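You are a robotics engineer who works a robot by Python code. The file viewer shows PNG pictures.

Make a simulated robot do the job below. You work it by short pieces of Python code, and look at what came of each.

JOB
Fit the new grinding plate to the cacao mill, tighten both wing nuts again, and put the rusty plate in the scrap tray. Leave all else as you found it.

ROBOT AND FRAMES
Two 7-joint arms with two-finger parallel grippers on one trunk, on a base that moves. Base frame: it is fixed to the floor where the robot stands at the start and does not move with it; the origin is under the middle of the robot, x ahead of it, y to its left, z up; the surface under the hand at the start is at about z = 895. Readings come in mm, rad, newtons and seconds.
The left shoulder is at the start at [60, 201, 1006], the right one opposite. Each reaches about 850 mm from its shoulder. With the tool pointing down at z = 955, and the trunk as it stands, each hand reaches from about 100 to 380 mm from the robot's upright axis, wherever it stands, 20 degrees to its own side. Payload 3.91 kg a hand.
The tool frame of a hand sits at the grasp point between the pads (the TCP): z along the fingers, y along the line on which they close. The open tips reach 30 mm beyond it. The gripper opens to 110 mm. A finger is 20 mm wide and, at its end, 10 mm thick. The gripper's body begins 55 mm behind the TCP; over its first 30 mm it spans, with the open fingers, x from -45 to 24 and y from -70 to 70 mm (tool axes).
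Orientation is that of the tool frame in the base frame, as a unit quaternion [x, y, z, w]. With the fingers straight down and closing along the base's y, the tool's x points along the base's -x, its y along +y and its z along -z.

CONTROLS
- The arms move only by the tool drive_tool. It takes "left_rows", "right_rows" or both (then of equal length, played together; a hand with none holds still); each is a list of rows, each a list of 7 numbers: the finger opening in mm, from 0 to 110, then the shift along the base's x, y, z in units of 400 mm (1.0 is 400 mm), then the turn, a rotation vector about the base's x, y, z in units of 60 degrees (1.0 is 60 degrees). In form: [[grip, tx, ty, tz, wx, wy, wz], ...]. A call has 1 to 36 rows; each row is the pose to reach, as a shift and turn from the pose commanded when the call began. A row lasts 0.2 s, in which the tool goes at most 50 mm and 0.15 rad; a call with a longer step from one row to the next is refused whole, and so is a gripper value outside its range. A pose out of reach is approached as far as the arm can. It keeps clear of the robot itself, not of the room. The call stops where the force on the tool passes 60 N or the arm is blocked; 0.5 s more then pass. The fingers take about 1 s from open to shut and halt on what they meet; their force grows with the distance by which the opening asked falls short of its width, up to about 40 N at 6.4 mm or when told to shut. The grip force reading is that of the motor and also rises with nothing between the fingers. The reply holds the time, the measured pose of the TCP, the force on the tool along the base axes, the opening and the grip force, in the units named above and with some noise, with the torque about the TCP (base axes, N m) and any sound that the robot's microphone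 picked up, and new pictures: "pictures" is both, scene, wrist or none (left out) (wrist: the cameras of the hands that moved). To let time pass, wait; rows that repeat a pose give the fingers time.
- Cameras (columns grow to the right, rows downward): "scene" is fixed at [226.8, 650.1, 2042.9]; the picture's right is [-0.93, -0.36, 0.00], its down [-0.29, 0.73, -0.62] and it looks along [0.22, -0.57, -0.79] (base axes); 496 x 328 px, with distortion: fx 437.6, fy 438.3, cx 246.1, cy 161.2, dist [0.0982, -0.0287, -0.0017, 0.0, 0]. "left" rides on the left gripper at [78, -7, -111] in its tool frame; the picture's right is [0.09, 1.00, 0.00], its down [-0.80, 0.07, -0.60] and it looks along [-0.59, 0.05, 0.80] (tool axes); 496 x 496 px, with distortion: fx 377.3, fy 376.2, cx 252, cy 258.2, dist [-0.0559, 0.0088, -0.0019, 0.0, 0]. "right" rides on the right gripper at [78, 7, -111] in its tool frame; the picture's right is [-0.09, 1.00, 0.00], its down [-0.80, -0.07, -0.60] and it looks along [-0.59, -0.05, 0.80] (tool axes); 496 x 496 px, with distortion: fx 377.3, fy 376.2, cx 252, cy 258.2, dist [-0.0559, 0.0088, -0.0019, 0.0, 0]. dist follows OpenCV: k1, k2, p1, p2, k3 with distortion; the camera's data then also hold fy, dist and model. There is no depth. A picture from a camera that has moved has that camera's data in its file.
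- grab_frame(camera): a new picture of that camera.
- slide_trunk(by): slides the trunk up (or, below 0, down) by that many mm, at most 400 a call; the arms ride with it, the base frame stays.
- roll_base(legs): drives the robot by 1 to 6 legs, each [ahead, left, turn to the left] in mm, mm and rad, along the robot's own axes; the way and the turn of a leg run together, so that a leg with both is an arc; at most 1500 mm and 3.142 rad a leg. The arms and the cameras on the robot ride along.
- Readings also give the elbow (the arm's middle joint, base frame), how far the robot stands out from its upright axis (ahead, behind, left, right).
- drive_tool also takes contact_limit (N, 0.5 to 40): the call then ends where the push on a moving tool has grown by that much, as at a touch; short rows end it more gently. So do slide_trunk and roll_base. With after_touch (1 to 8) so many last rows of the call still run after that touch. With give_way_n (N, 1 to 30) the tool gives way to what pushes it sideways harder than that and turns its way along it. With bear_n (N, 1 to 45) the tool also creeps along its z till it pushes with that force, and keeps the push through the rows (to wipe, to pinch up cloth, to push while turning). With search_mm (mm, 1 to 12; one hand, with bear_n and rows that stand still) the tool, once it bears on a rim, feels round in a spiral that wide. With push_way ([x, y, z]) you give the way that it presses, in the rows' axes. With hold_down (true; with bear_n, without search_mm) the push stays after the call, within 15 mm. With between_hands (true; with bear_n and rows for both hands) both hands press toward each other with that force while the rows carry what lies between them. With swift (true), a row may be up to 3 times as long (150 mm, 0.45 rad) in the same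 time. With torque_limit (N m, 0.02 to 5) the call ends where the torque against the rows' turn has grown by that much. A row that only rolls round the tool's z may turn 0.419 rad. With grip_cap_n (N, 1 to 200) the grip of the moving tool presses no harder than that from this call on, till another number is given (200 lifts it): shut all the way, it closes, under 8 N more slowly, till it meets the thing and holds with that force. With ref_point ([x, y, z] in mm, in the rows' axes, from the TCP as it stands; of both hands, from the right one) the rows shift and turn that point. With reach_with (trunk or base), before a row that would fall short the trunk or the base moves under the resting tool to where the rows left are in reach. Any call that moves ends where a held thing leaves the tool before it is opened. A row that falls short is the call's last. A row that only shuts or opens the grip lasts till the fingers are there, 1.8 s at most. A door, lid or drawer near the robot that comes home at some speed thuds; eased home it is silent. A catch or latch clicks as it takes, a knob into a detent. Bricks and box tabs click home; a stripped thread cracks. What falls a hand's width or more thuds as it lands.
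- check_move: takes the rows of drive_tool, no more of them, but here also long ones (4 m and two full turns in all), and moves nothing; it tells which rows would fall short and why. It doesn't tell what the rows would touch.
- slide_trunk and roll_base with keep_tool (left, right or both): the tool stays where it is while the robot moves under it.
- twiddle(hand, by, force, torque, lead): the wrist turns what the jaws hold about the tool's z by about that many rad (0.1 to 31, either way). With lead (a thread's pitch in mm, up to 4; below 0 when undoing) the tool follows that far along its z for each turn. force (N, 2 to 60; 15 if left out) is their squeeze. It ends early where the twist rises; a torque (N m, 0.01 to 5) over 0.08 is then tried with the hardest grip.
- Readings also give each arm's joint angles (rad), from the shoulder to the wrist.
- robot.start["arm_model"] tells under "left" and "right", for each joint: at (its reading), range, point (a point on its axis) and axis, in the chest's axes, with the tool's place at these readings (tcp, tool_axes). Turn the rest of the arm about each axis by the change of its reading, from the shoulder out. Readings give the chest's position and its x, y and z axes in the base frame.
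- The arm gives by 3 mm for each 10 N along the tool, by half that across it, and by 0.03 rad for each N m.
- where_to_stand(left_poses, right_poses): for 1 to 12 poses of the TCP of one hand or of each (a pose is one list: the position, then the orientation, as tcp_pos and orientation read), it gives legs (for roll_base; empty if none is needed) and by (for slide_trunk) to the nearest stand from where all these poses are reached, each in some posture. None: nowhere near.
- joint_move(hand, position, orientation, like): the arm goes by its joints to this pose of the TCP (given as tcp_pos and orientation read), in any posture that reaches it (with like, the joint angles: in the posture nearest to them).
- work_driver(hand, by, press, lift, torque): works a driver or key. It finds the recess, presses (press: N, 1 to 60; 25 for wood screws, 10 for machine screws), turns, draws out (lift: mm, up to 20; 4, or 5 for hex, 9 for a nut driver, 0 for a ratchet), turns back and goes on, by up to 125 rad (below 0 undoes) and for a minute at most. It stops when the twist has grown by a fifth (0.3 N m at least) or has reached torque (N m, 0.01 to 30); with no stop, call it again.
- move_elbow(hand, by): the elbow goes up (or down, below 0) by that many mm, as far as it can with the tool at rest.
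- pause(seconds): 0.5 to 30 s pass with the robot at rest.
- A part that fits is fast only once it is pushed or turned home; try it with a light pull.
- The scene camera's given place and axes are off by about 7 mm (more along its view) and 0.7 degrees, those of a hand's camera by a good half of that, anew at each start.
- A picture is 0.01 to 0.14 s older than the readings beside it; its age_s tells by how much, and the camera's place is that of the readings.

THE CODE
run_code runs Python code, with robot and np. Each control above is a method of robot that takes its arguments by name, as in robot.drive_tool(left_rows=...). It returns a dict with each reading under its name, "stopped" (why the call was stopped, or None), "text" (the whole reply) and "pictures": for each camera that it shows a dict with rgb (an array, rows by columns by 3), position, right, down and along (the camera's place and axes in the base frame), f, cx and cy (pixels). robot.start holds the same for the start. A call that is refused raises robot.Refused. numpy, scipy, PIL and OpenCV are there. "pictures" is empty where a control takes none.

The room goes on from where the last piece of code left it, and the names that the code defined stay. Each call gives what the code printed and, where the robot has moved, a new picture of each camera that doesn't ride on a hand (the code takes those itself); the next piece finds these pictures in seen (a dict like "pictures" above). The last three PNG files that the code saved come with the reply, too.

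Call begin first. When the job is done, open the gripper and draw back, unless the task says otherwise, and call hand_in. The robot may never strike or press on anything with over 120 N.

Request:
begin()

```text
The code runs in /workdir/runs/start0.
t: 0.0
left_tcp_pos: [438.9, -84.0, 1079.2]
left_orientation: [0.0, 1.0, 0.001, -0.001]
left_wrist_force: [0.0, -0.1, 0.0]
left_wrist_torque: [-0.04, 0.01, -0.02]
left_finger_gap: 110.1
left_grasp_force: 0.0
left_joint angles: [-0.833, 0.724, -0.119, 1.134, -0.18, 1.524, 0.763]
left_elbow: [210.0, 132.2, 1300.4]
right_tcp_pos: [353.8, -373.1, 1141.2]
right_orientation: [0.0, 1.0, 0.002, -0.001]
right_wrist_force: [-0.1, 0.3, -0.3]
right_wrist_torque: [0.0, 0.01, -0.05]
right_finger_gap: 110.2
right_grasp_force: 0.1
right_joint angles: [0.152, -0.038, 0.005, 1.475, -0.347, 1.646, -0.183]
right_elbow: [44.8, -316.3, 1323.6]
trunk travel left (down, up): [-450.0, 140.0]
robot x, y, heading: [0.7, -1.4, 0.004]
stands out: [491.0, 287.0, 298.0, 443.0]
chest position: [1.9, -1.7, 1005.7]
chest axes: [[1.0, 0.0, -0.0014], [0.0, 1.0, 0.0011], [0.0014, -0.0011, 1.0]]
at 0 s; pictures: scene
```

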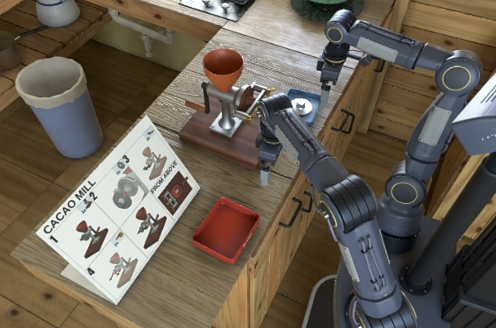

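```python
from PIL import Image
import json
print(robot.start.keys())
print(robot.start.get("arm_model"))
def save(p,name,scale=2):
    im=Image.fromarray(np.asarray(p['rgb']).astype(np.uint8))
    im=im.resize((im.width*scale,im.height*scale),Image.LANCZOS); im.save(name)
for c in ['scene','left','right']:
    r=robot.grab_frame(camera=c)
    p=r['pictures'][c]
    print(c,{k:v for k,v in p.items() if k!='rgb'})
    save(p,c+'.png',3 if c=='scene' else 2)
```

```text
dict_keys(['stopped', 'text', 't', 'left_tcp_pos', 'left_orientation', 'left_wrist_force', 'left_wrist_torque', 'left_finger_gap', 'left_grasp_force', 'left_joint angles', 'left_elbow', 'right_tcp_pos', 'right_orientation', 'right_wrist_force', 'right_wrist_torque', 'right_finger_gap', 'right_grasp_force', 'right_joint angles', 'right_elbow', 'trunk travel left (down, up)', 'robot x, y, heading', 'stands out', 'chest position', 'chest axes', 'pictures', 'arm_model'])
{'left': {'at': [-0.83165, 0.72501, -0.11886, 1.13377, -0.17942, 1.52437, 0.76306], 'range': [[-2.25147, 2.25147], [-1.46608, 2.05949], [-2.56563, 2.56563], [0.03491, 2.6529], [-2.86234, 2.86234], [-2.00713, 2.00713], [-3.00197, 3.00197]], 'point': [[58.8, 147.1, -151.0], [58.6, 202.5, 0.1], [103.7, 181.9, 88.5], [209.1, 134.0, 294.8], [281.2, 65.0, 290.4], [434.4, -81.4, 281.1], [434.6, -81.5, 211.1]], 'axis': [[-0.0013, 0.3439, 0.939], [0.7394, 0.6325, -0.2306], [-0.4454, 0.2028, -0.8721], [0.6743, 0.7167, -0.1778], [-0.7221, 0.6903, 0.0441], [0.691, 0.7228, 0.0005], [-0.002, 0.0012, 1.0]], 'slides': [False, False, False, False, False, False, False], 'tcp': [434.8, -81.7, 76.1], 'tool_axes': [[-1.0, -0.0001, -0.002], [-0.0001, 1.0, -0.0012], [0.002, -0.0012, -1.0]]}, 'right': {'at': [0.15184, -0.03752, 0.00559, 1.47463, -0.3468, 1.64619, -0.18274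], 'range': [[-2.25147, 2.25147], [-1.46608, 2.05949], [-2.56563, 2.56563], [0.03491, 2.6529], [-2.86234, 2.86234], [-2.00713, 2.00713], [-3.00197, 3.00197]], 'point': [[58.8, -145.3, -150.7], [58.6, -200.3, 0.5], [54.7, -234.4, 95.9], [45.5, -314.0, 318.6], [143.4, -332.1, 326.3], [351.4, -370.5, 342.7], [351.6, -370.6, 272.7]], 'axis': [[0.0013, 0.3419, -0.9398], [0.1507, 0.9289, 0.3382], [-0.0385, -0.3363, 0.941], [0.1452, 0.9298, 0.3382], [0.9804, -0.1813, 0.0773], [0.1818, 0.9833, -0.0006], [0.0018, -0.0009, -1.0]], 'slides': [False, False, False, False, False, False, False], 'tcp': [351.8, -370.7, 137.7], 'tool_axes': [[-1.0, 0.0001, -0.0018], [0.0001, 1.0, -0.0009], [0.0018, -0.0009, -1.0]]}}
scene {'position': array([ 226.8,  650.1, 2042.9]), 'right': array([-0.9314, -0.364 ,  0.    ]), 'down': array([-0.2866,  0.7334, -0.6164]), 'along': array([ 0.2243, -0.5741, -0.7874]), 'f': 437.6, 'cx': 246.1, 'cy': 161.2, 'fy': 438.3, 'dist': array([ 0.0982, -0.0287, -0.0017,  0.    ,  0.    ]), 'model': 'radial', 'age_s': 0.025}
left {'position': array([ 360.4,  -92.5, 1190.9]), 'right': array([-8.88e-02,  9.96e-01,  4.00e-04]), 'down': array([0.8012, 0.0712, 0.594 ]), 'along': array([ 0.5917,  0.053 , -0.8044]), 'f': 377.3, 'cx': 252.0, 'cy': 258.2, 'fy': 376.2, 'dist': array([-0.0559,  0.0088, -0.0019,  0.    ,  0.    ]), 'model': 'radial', 'age_s': 0.034}
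right {'position': array([ 276.5, -365.7, 1252.9]), 'right': array([8.840e-02, 9.961e-01, 5.000e-04]), 'down': array([ 0.8023, -0.0715,  0.5927]), 'along': array([ 0.5905, -0.0519, -0.8055]), 'f': 377.3, 'cx': 252.0, 'cy': 258.2, 'fy': 376.2, 'dist': array([-0.0559,  0.0088, -0.0019,  0.    ,  0.    ]), 'model': 'radial', 'age_s': 0.046}
at 0 s; pictures: scene.png, left.png, right.png
```

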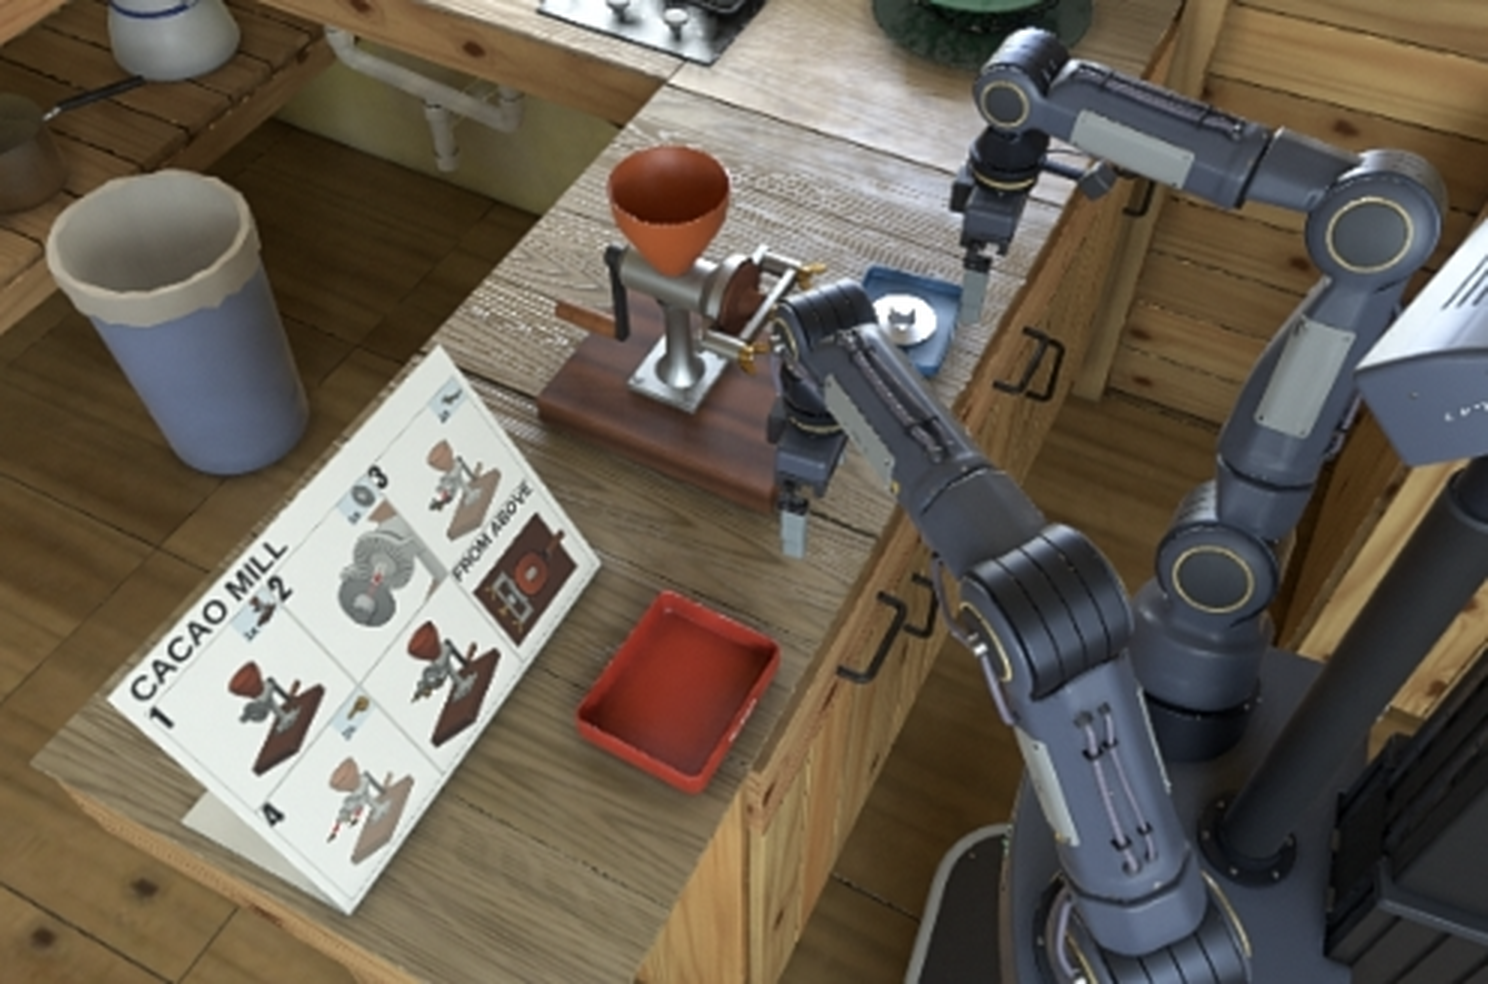

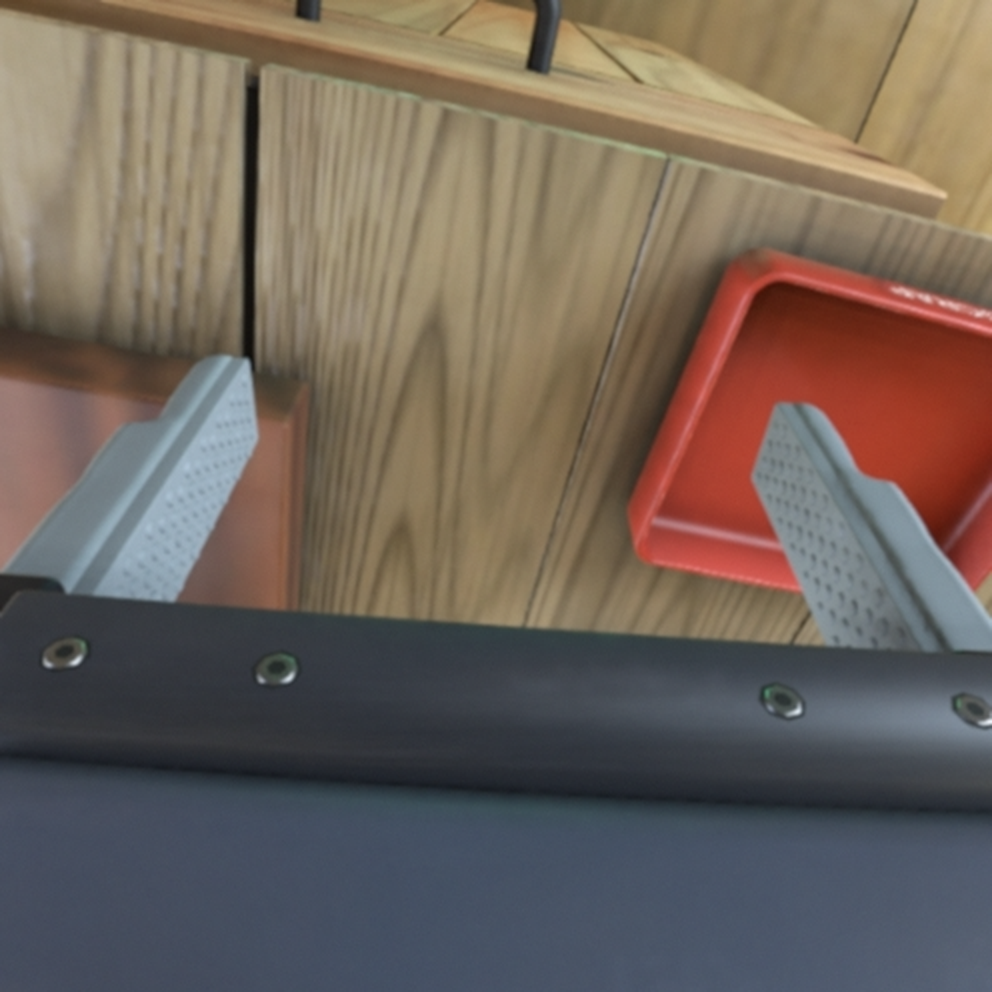

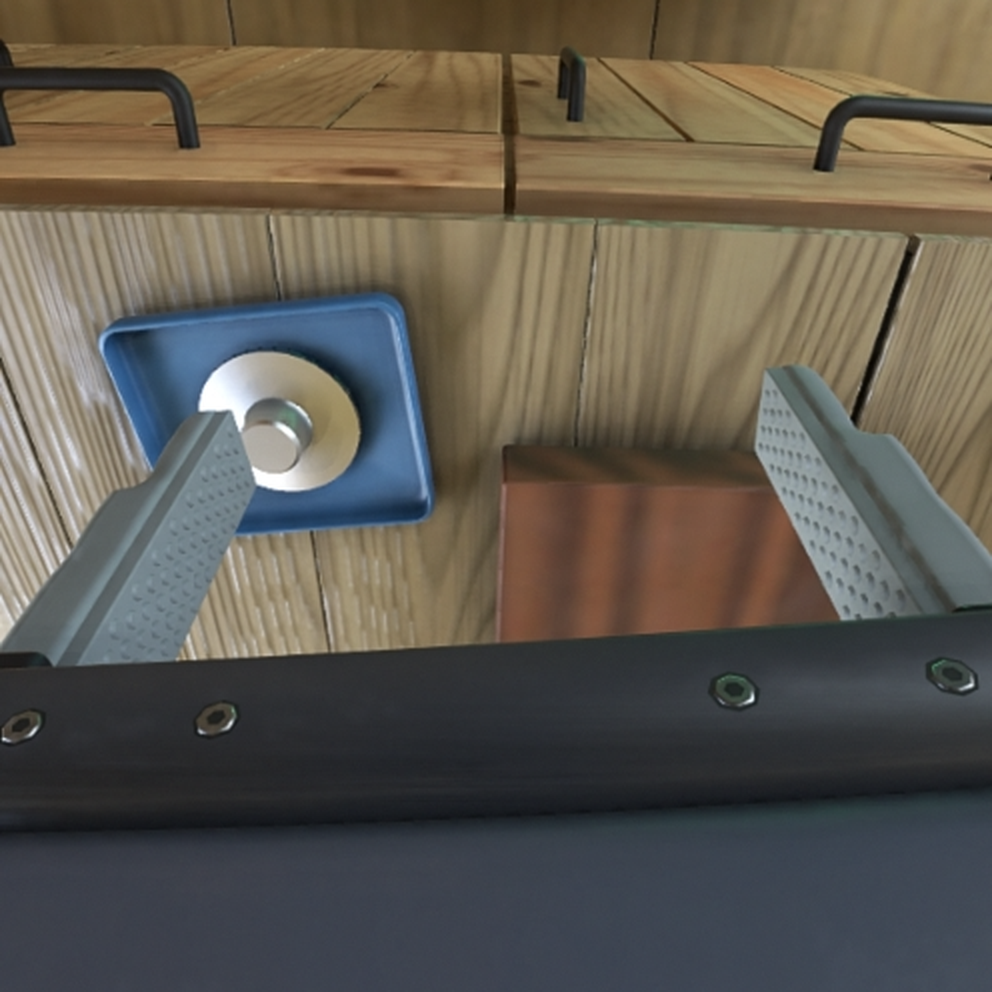

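```python
import cv2
from scipy.spatial.transform import Rotation as R, Slerp
np.set_printoptions(precision=3,suppress=True)
def Kd(p):
    K=np.array([[p['f'],0,p['cx']],[0,p.get('fy',p['f']),p['cy']],[0,0,1.]])
    return K,np.array(p.get('dist',[0]*5),float)
def ray(p,u,v):
    K,d=Kd(p)
    n=cv2.undistortPoints(np.array([[[u,v]]],float),K,d)[0,0]
    w=n[0]*np.array(p['right'])+n[1]*np.array(p['down'])+np.array(p['along'])
    return np.array(p['position'],float),w/np.linalg.norm(w)
def onz(p,u,v,z):
    o,w=ray(p,u,v); return o+w*(z-o[2])/w[2]
def onplane(p,u,v,p0,n):
    o,w=ray(p,u,v); n=np.array(n,float); return o+w*((np.array(p0)-o)@n)/(w@n)
def proj(p,X):
    K,d=Kd(p); X=np.atleast_2d(np.array(X,float))-np.array(p['position'])
    M=np.array([p['right'],p['down'],p['along']])
    return cv2.projectPoints(X@M.T,np.zeros(3),np.zeros(3),K,d)[0][:,0]
def tri(obs):
    A=np.zeros((3,3));b=np.zeros(3);rs=[]
    for p,u,v in obs:
        o,w=ray(p,u,v);P=np.eye(3)-np.outer(w,w);A+=P;b+=P@o;rs.append((o,P))
    X=np.linalg.solve(A,b)
    return X,[round(float(np.linalg.norm(P@(X-o))),2) for o,P in rs]
S0=robot.grab_frame(camera='scene')['pictures']['scene']
R0=robot.grab_frame(camera='right')['pictures']['right']
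L0=robot.grab_frame(camera='left')['pictures']['left']
for n,(u,v,z) in dict(cardbl=(350,912,895),cardbr=(600,565,895),red=(680,690,900),blue=(903,320,910),board1=(540,415,895),board2=(775,505,895),foot=(678,378,925),edge1=(755,775,895),edge2=(1180,10,895),corner=(35,765,895)).items():
    print(n,onz(S0,u/3,v/3,z))
print(onz(R0,140,210,905),onz(R0,251,223,895),onz(L0,154,190,895))
for z in [1000,1050,1100,1150]:
    print(z,onz(S0,810/3,272/3,z),onz(S0,750/3,352/3,z),onz(S0,670/3,185/3,z))
```

```text
cardbl [696.821 378.819 895.   ]
cardbr [650.308 -31.856 895.   ]
red [512.102  77.285 900.   ]
blue [ 455.245 -482.013  910.   ]
board1 [ 803.547 -196.962  895.   ]
board2 [ 505.484 -173.778  895.   ]
foot [ 666.139 -283.386  925.   ]
edge1 [412.267 132.073 895.   ]
edge2 [  264.334 -1265.337   895.   ]
corner [1041.395  360.467  895.   ]
[ 458.34 -499.82  905.  ] [ 490.669 -385.592  895.   ] [ 512.492 -163.808  895.   ]
1000 [ 559.335 -427.548 1000.   ] [ 578.338 -284.79  1000.   ] [ 769.148 -509.372 1000.   ]
1050 [ 543.392 -375.882 1050.   ] [ 561.484 -239.968 1050.   ] [ 743.146 -453.783 1050.   ]
1100 [ 527.45  -324.217 1100.   ] [ 544.631 -195.146 1100.   ] [ 717.144 -398.194 1100.   ]
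1150 [ 511.507 -272.551 1150.   ] [ 527.777 -150.325 1150.   ] [ 691.142 -342.605 1150.   ]
at 0 s; pictures: none, as the robot has not moved
```

```python
last={}
last.update(robot.start)
def upd(r):
    for k,v in r.items():
        if k not in('pictures',): last[k]=v
    return r
def pose(h):
    return np.array(last[h+'_tcp_pos'],float),R.from_quat(last[h+'_orientation'])
GR={'left':110,'right':110}
DOWN=R.from_quat([0,1,0,0])
def mkrows(h,wps,grip=None,step=40,astep=0.12,p0=None,R0_=None):
    P0,Q0=pose(h)
    if p0 is not None:P0=p0
    if R0_ is not None:Q0=R0_
    g=GR[h] if grip is None else grip
    rows=[];pp,qq=P0,Q0
    for p,q in wps:
        p=pp if p is None else np.array(p,float); q=qq if q is None else q
        dv=(q*qq.inv()).as_rotvec()
        n=max(1,int(np.ceil(max(np.linalg.norm(p-pp)/step,np.linalg.norm(dv)/astep))))
        for i in range(1,n+1):
            pi=pp+(p-pp)*i/n; qi=R.from_rotvec(dv*i/n)*qq
            rows.append([g]+list((pi-P0)/400)+list((qi*Q0.inv()).as_rotvec()/(np.pi/3)))
        pp,qq=p,q
    return [[float(x) for x in r] for r in rows]
def brief(r,h):
    print(h,'pos',np.array(r[h+'_tcp_pos']),'q',np.array(r[h+'_orientation']),'F',r[h+'_wrist_force'],'T',r[h+'_wrist_torque'],'gap',r[h+'_finger_gap'],'gf',r[h+'_grasp_force'],'stopped',r['stopped'])
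def extra(r):
    ks=[k for k in r if k not in robot.start]
    for k in ks: print('  *',k,r[k])
def move(h,p=None,q=None,grip=None,step=40,astep=0.12,wps=None,v=True,**kw):
    if wps is None:wps=[(p,q)]
    if grip is not None: GR[h]=grip
    rows=mkrows(h,wps,grip,step,astep)
    assert len(rows)<=36,len(rows)
    r=upd(robot.drive_tool(**{h+'_rows':rows},**kw))
    if v: brief(r,h);extra(r)
    return r
def check(h,p=None,q=None,wps=None):
    if wps is None:wps=[(p,q)]
    rows=mkrows(h,wps,None,60,0.2)
    r=robot.check_move(**{h+'_rows':rows}); print(r['text']); return r
def snap(c,name=None,scale=2,rot=0):
    r=robot.grab_frame(camera=c);p=r['pictures'][c]
    if name:
        im=Image.fromarray(np.asarray(p['rgb']).astype(np.uint8))
        im=im.resize((im.width*scale,im.height*scale),Image.LANCZOS)
        if rot: im=im.rotate(rot,expand=True)
        im.save(name)
    return p
def Ry(d):return R.from_euler('y',d,degrees=True)
def Rz(d):return R.from_euler('z',d,degrees=True)
def Rx(d):return R.from_euler('x',d,degrees=True)
q=Ry(-35)*DOWN
check('left',[540,170,1170],q)
r=move('left',wps=[([440,0,1150],DOWN),([540,170,1170],q)])
print(r['text'])
c1=snap('left','a.png',2,180)
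```

```text
every row is in reach
left pos [ 538.4  170.4 1172.2] q [ 0.     0.953 -0.001  0.302] F [-0.7, -0.1, -0.8] T [0.0, -0.02, -0.01] gap 110.1 gf 0.2 stopped None
  * left joints allow a turn about the tool's z of [3.491, -3.491]
t: 2.9
left_tcp_pos: [538.4, 170.4, 1172.2]
left_orientation: [0.0, 0.953, -0.001, 0.302]
left_wrist_force: [-0.7, -0.1, -0.8]
left_wrist_torque: [0.0, -0.02, -0.01]
left_finger_gap: 110.1
left_grasp_force: 0.2
left_joint angles: [-0.583, 0.229, -0.257, 1.429, -0.494, 1.03, 0.394]
left_elbow: [123.8, 272.4, 1330.2]
right_tcp_pos: [355.8, -372.2, 1142.1]
right_orientation: [0.0, 1.0, 0.002, -0.001]
right_wrist_force: [0.2, 0.1, 0.0]
right_wrist_torque: [-0.02, -0.04, -0.02]
right_finger_gap: 110.2
right_grasp_force: 0.0
right_joint angles: [0.152, -0.035, 0.005, 1.473, -0.346, 1.648, -0.183]
right_elbow: [49.4, -313.7, 1324.1]
left joints allow a turn about the tool's z of: [3.491, -3.491]
trunk travel left (down, up): [-450.0, 140.0]
robot x, y, heading: [0.7, -1.4, 0.004]
stands out: [563.0, 287.0, 344.0, 442.0]
chest position: [1.8, -0.3, 1005.8]
chest axes: [[1.0, 0.0, -0.0013], [0.0, 1.0, 0.0004], [0.0013, -0.0004, 1.0]]
at 3 s; pictures: scene, a.png
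```

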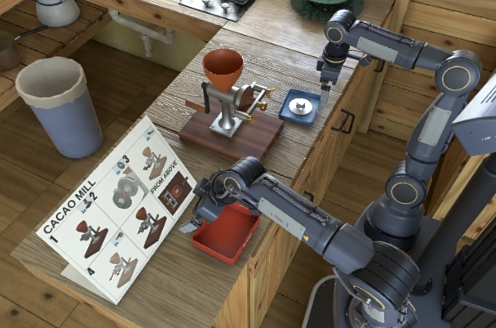

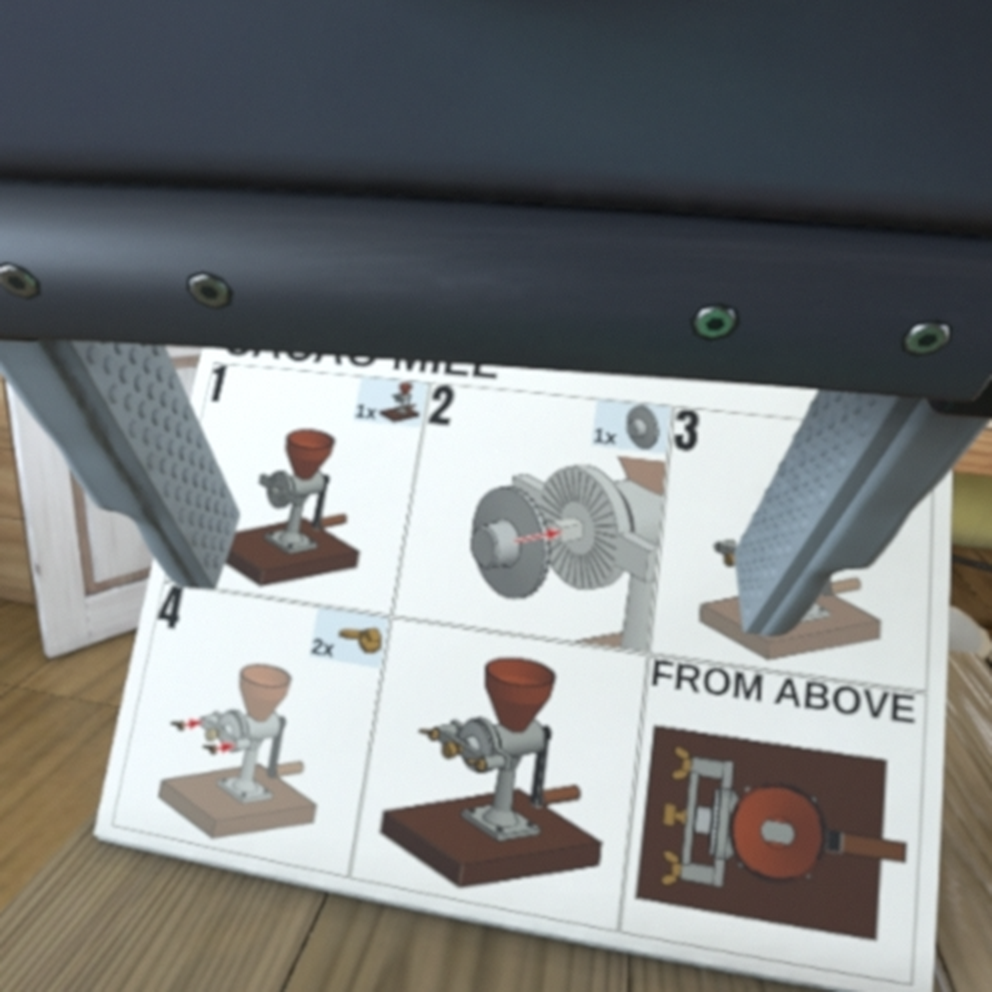

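```python
def un(u,v,s=2,n=496): # from rotated-180, scaled picture to raw
    return (n*s-1-u+0.5)/s-0.5,(n*s-1-v+0.5)/s-0.5
def sc(u,v,s=2): return (u+0.5)/s-0.5,(v+0.5)/s-0.5
print(tri([(c1,*un(95,835)),(S0,*sc(350,912,3))]))
print(tri([(c1,*un(390,617)),(S0,*sc(360,683,3))]))
print(tri([(c1,*un(648,652)),(S0,*sc(447,578,3))]))
print(tri([(c1,*un(440,405)),(S0,*sc(280,587,3))]))
```

```text
(array([699.339, 377.676, 901.232]), [3.95, 3.95])
(array([ 748.685,  229.74 , 1021.121]), [2.12, 2.12])
(array([ 732.902,  102.36 , 1021.634]), [4.56, 4.56])
(array([ 807.219,  215.119, 1120.549]), [2.26, 2.26])
at 3 s; pictures: none, as the robot has not moved
```

```python
q=Rz(-7)*Ry(-45)*DOWN
zz=q.apply([0,0,1])
cards={}
for nm,t in [('p2',(770,158,1072)),('p3',(754,30,1072)),('p6',(698,42,965))]:
    r=move('left',np.array(t)-95*zz,q)
    cards[nm]=snap('left')
    im=Image.fromarray(cards[nm]['rgb']).rotate(180).crop((70,190,430,496)).resize((1080,918),Image.LANCZOS); im.save(nm+'.png')
```

```text
left pos [ 702.   167.8 1139.1] q [ 0.056  0.923 -0.024  0.379] F [0.4, 0.4, 0.6] T [0.0, 0.01, 0.01] gap 110.1 gf 0.0 stopped None
  * left joints allow a turn about the tool's z of [3.316, -3.316]
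left pos [ 689.2   37.4 1137.7] q [ 0.057  0.922 -0.022  0.383] F [0.1, -0.6, 0.7] T [0.01, 0.01, 0.02] gap 110.1 gf 0.1 stopped None
  * left joints allow a turn about the tool's z of [3.491, -3.142]
left pos [ 629.5   48.  1032.9] q [ 0.057  0.922 -0.022  0.383] F [0.2, 0.5, 0.0] T [0.0, 0.01, 0.01] gap 110.1 gf 0.1 stopped None
  * left joints allow a turn about the tool's z of [4.014, -3.665]
at 7 s; pictures: scene, p2.png, p3.png, p6.png
```

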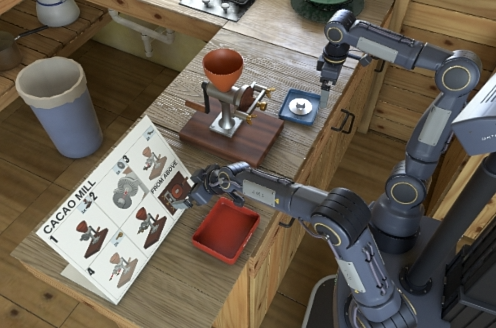

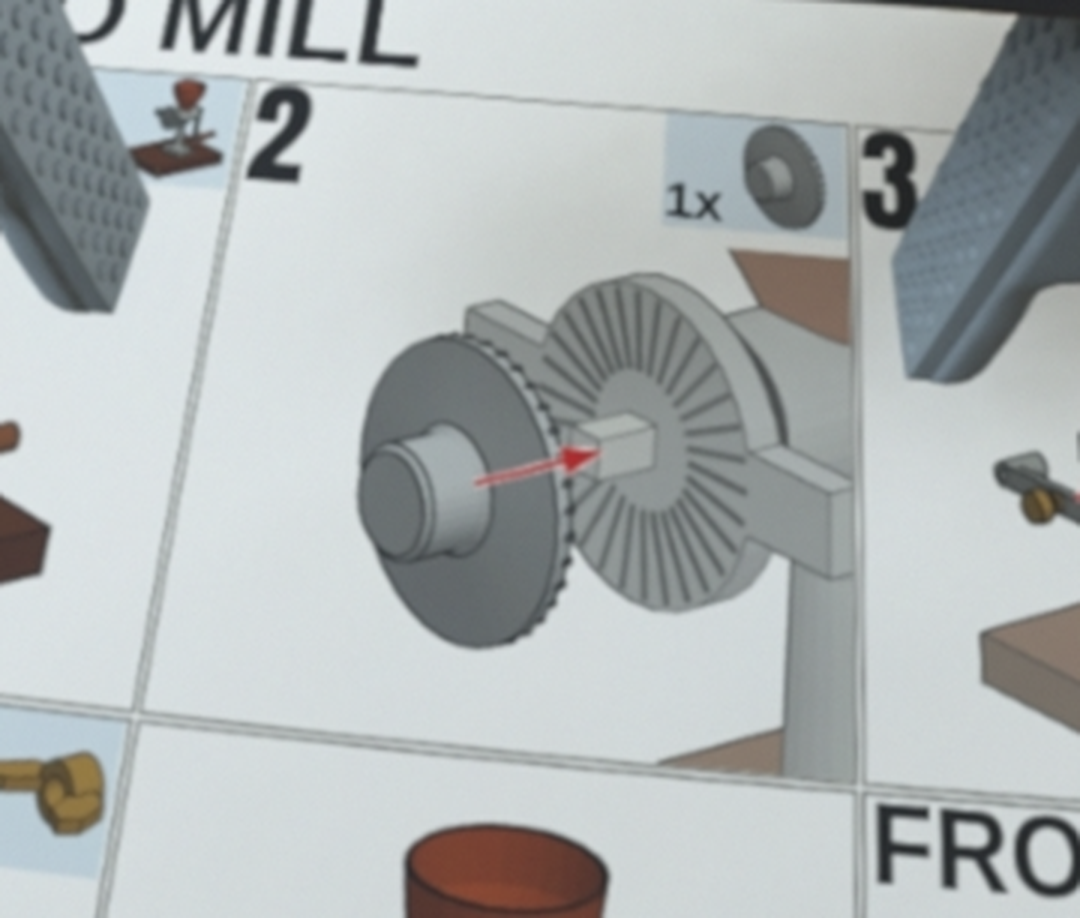

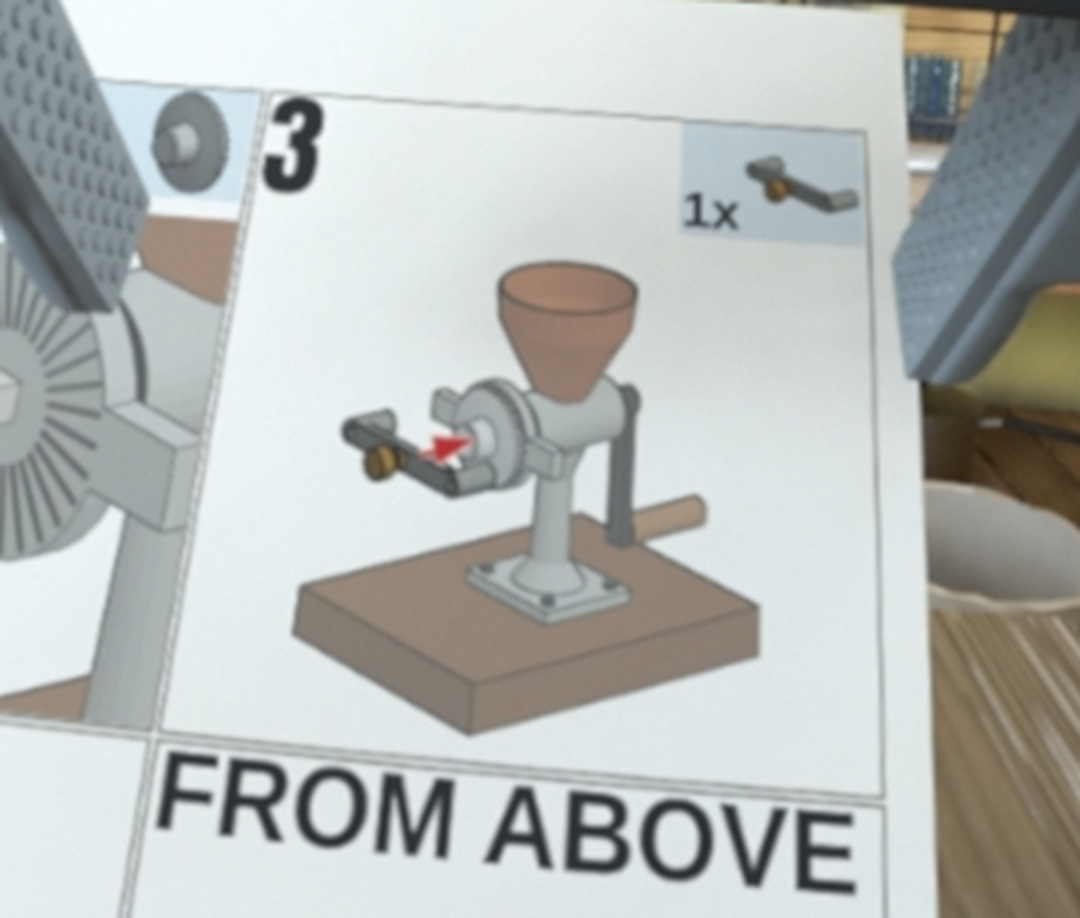

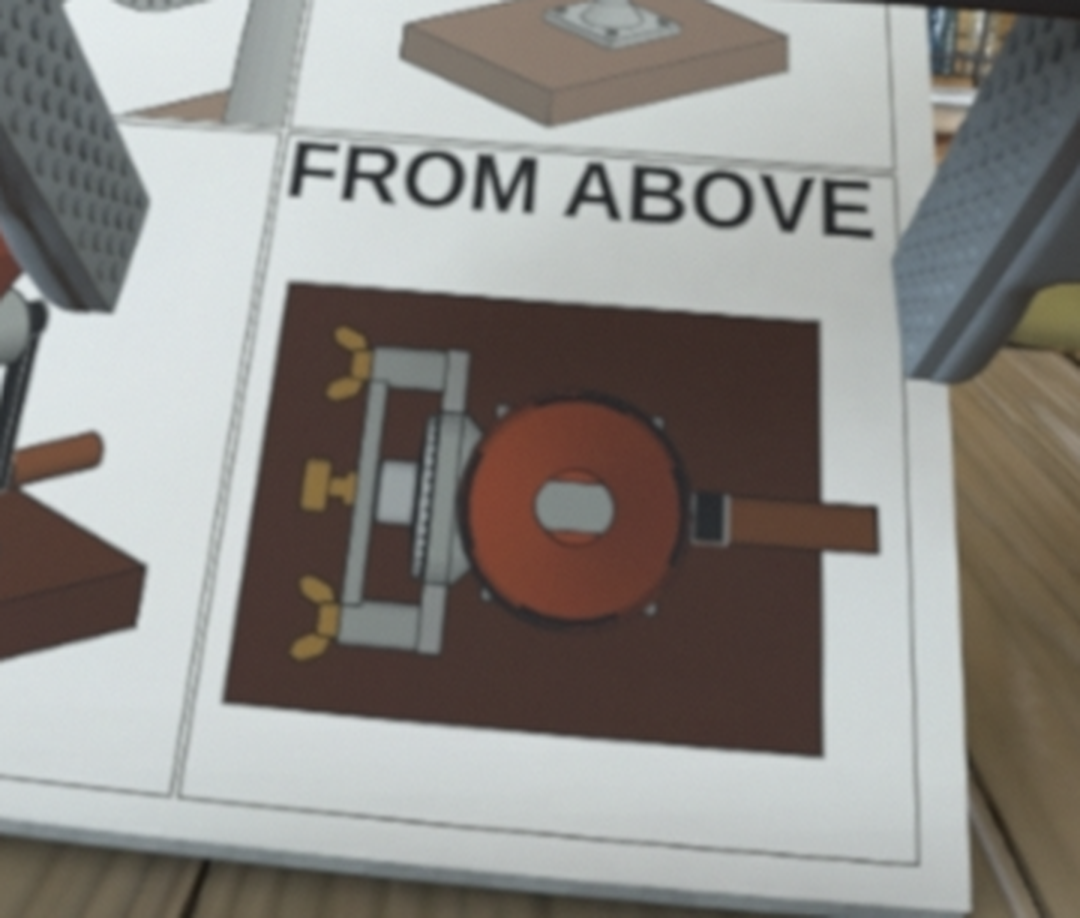

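```python
for nm,t in [('p5',(713,170,975)),('p4',(730,298,975)),('p1',(786,286,1072))]:
    r=move('left',np.array(t)-95*zz,q)
    cards[nm]=snap('left')
    im=Image.fromarray(cards[nm]['rgb']).rotate(180).crop((70,190,430,496)).resize((1080,918),Image.LANCZOS); im.save(nm+'.png')
```

```text
left pos [ 645.9  178.6 1042.9] q [ 0.057  0.922 -0.027  0.381] F [-1.0, -0.7, -0.2] T [0.01, 0.02, 0.03] gap 110.1 gf 0.1 stopped None
  * left joints allow a turn about the tool's z of [3.665, -3.84]
left pos [ 664.3  308.3 1041.7] q [ 0.053  0.921 -0.023  0.384] F [0.0, 0.1, 0.0] T [-0.02, 0.0, 0.01] gap 110.1 gf 0.0 stopped None
  * left joints allow a turn about the tool's z of [3.316, -4.014]
left pos [ 718.3  295.5 1138.8] q [ 0.059  0.923 -0.021  0.379] F [-0.4, 0.0, 0.7] T [0.0, 0.0, 0.01] gap 110.1 gf 0.0 stopped None
  * left joints allow a turn about the tool's z of [2.967, -3.491]
at 11 s; pictures: scene, p5.png, p4.png, p1.png
```

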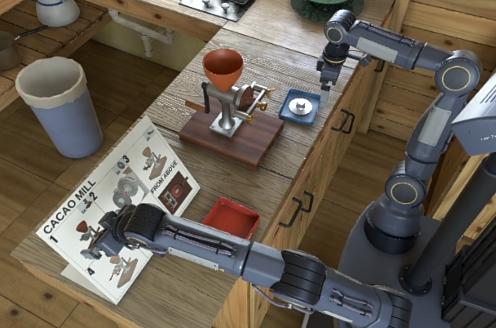

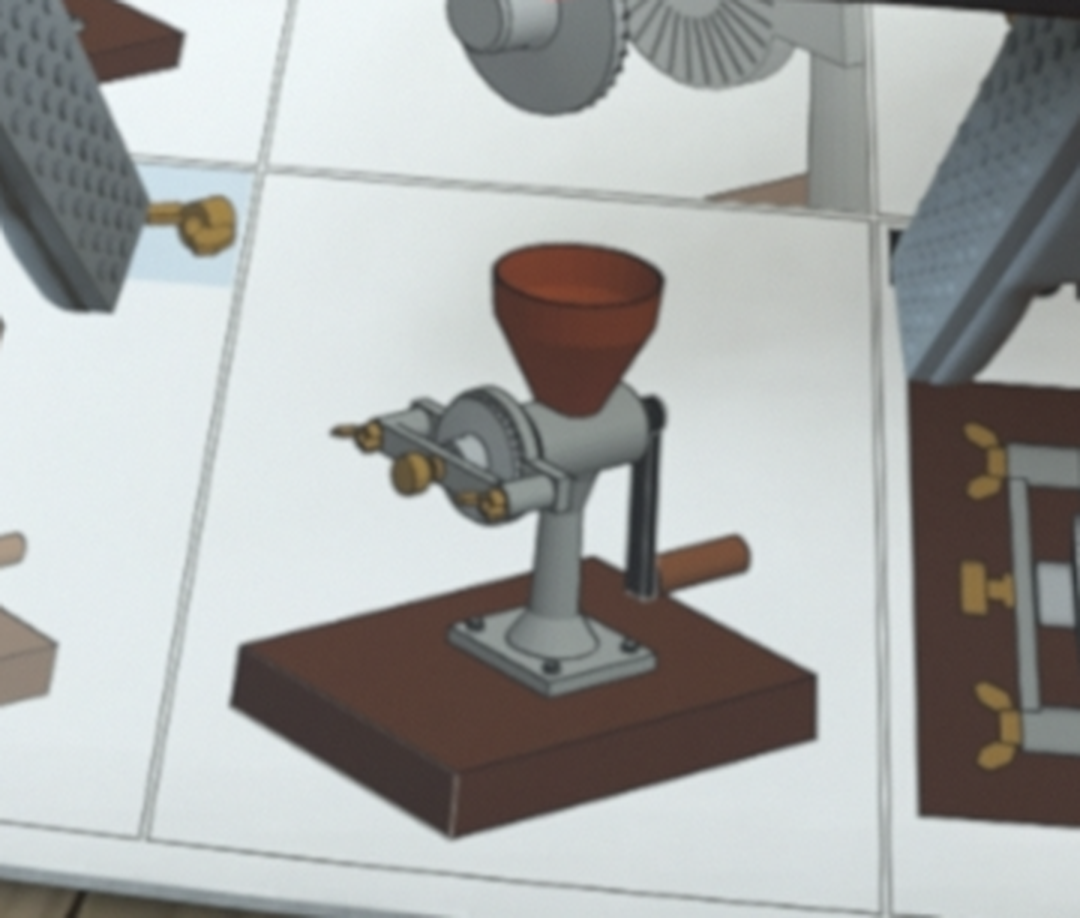

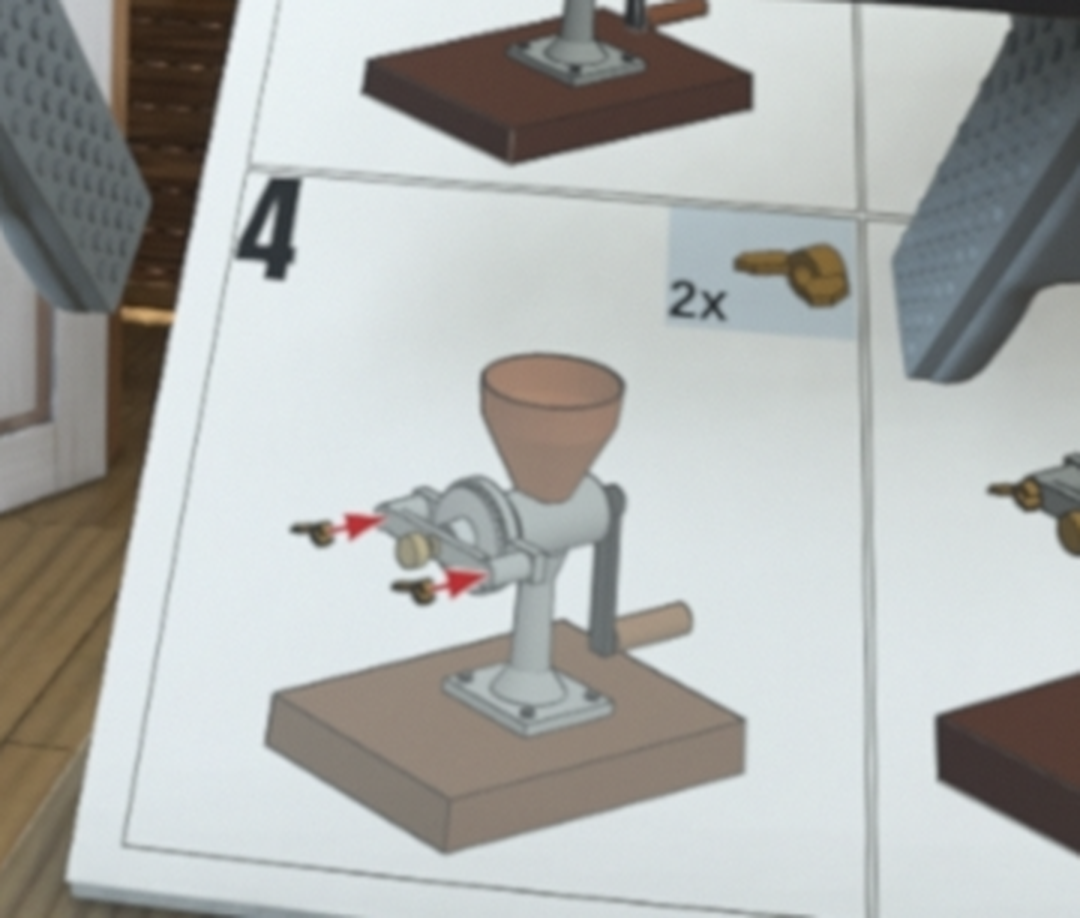

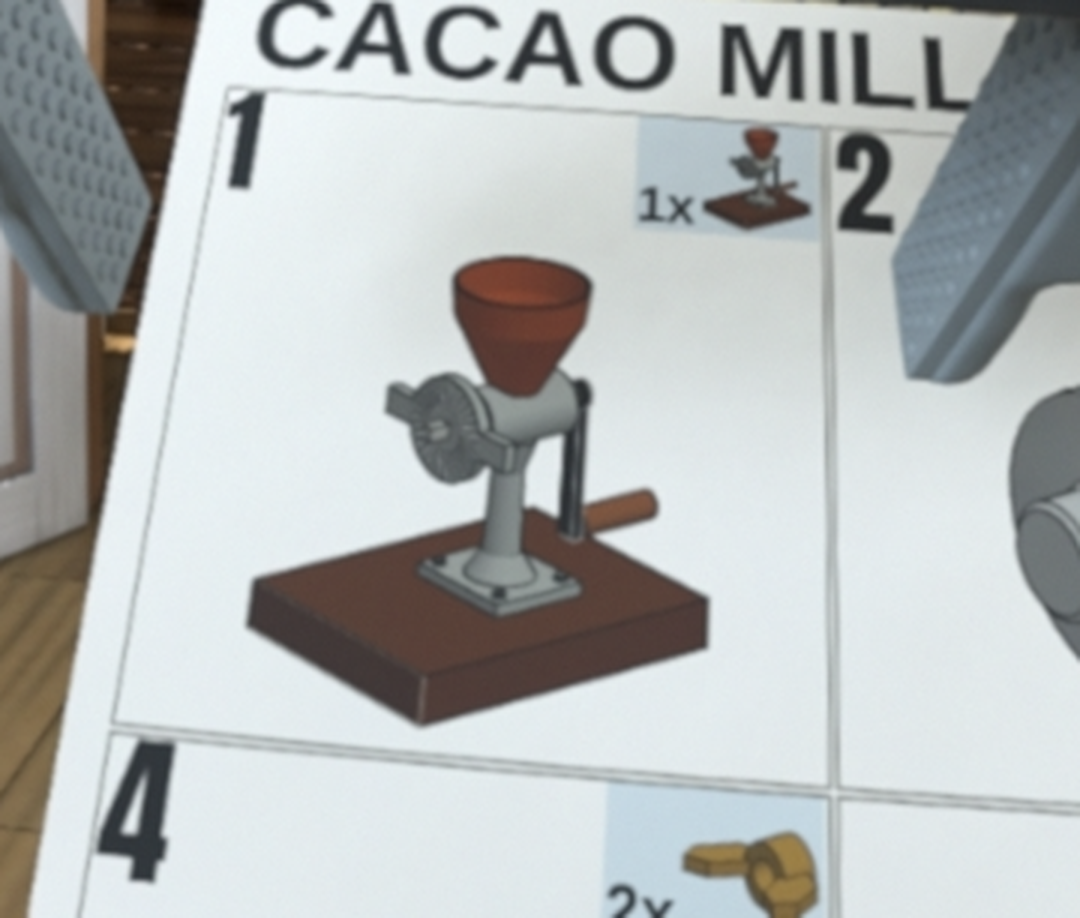

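```python
r=move('left',[480,120,1150],Ry(-35)*DOWN)
q=Ry(-50)*DOWN
check('right',[430,-285,1190],q)
r=move('right',[430,-285,1190],q)
print(r['right_joint angles'],r['right_elbow'])
m1=snap('right','a.png',2,180)
```

```text
left pos [ 482.6  118.2 1151.3] q [-0.003  0.953  0.     0.304] F [-0.5, 0.3, -0.6] T [-0.01, 0.03, 0.01] gap 110.1 gf 0.2 stopped None
  * left joints allow a turn about the tool's z of [3.665, -2.269]
every row is in reach
right pos [ 428.2 -284.7 1190.9] q [ 0.003  0.906 -0.001  0.423] F [-0.4, -0.4, 0.7] T [-0.02, -0.04, 0.0] gap 110.2 gf 0.1 stopped None
  * right joints allow a turn about the tool's z of [4.014, -3.491]
[0.068, -0.304, 0.152, 1.862, -0.389, 0.737, 0.112] [-40.4, -304.6, 1311.3]
at 15 s; pictures: scene, a.png
```

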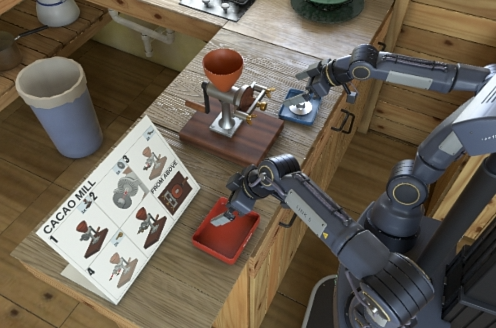

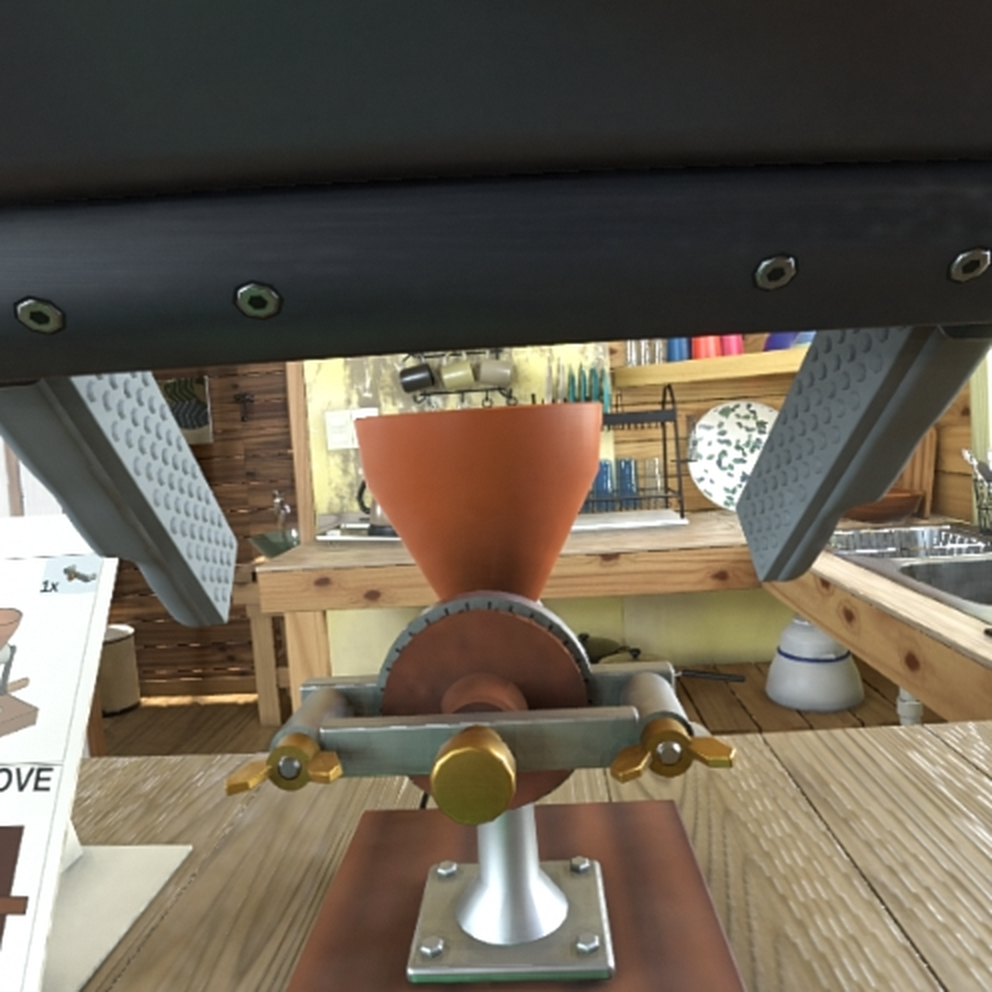

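```python
P={}
P['m1']=m1
a,e=tri([(m1,*un(289,767)),(seen['scene'],*sc(754,352,3))]);print(a,e)
a,e=tri([(m1,*un(668,752)),(seen['scene'],*sc(812,272,3))]);print(a,e)
def crop(p,name,box=(70,190,430,496),s=3,rot=180):
    im=Image.fromarray(p['rgb']).rotate(rot).crop(box); im=im.resize((im.width*s,im.height*s),Image.LANCZOS); im.save(name)
def uc(u,v,box=(70,190,430,496),s=3,rot=180):
    x=(u+.5)/s-.5+box[0];y=(v+.5)/s-.5+box[1]
    return (495-x,495-y) if rot==180 else (x,y)
r=move('right',[470,-350,1150],Rz(30)*Ry(-50)*DOWN)
P['m2']=snap('right');crop(P['m2'],'a.png')
r=move('right',wps=[([450,-285,1150],Ry(-50)*DOWN),([470,-220,1150],Rz(-30)*Ry(-50)*DOWN)])
P['m3']=snap('right');crop(P['m3'],'b.png')
```

```text
[ 549.154 -214.127 1085.177] [2.76, 2.76]
[ 532.297 -343.654 1086.294] [2.44, 2.44]
right pos [ 469.6 -351.4 1151. ] q [-0.239  0.874  0.112  0.408] F [0.4, -0.3, 0.0] T [0.01, -0.03, 0.05] gap 110.2 gf 0.0 stopped None
  * right joints allow a turn about the tool's z of [4.189, -1.745]
right pos [ 469.7 -219.3 1147.5] q [ 0.238  0.874 -0.111  0.409] F [-0.4, 0.3, -0.3] T [-0.02, 0.01, -0.01] gap 110.2 gf 0.0 stopped None
  * right joints allow a turn about the tool's z of [1.571, -4.363]
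at 19 s; pictures: scene, a.png, b.png
```

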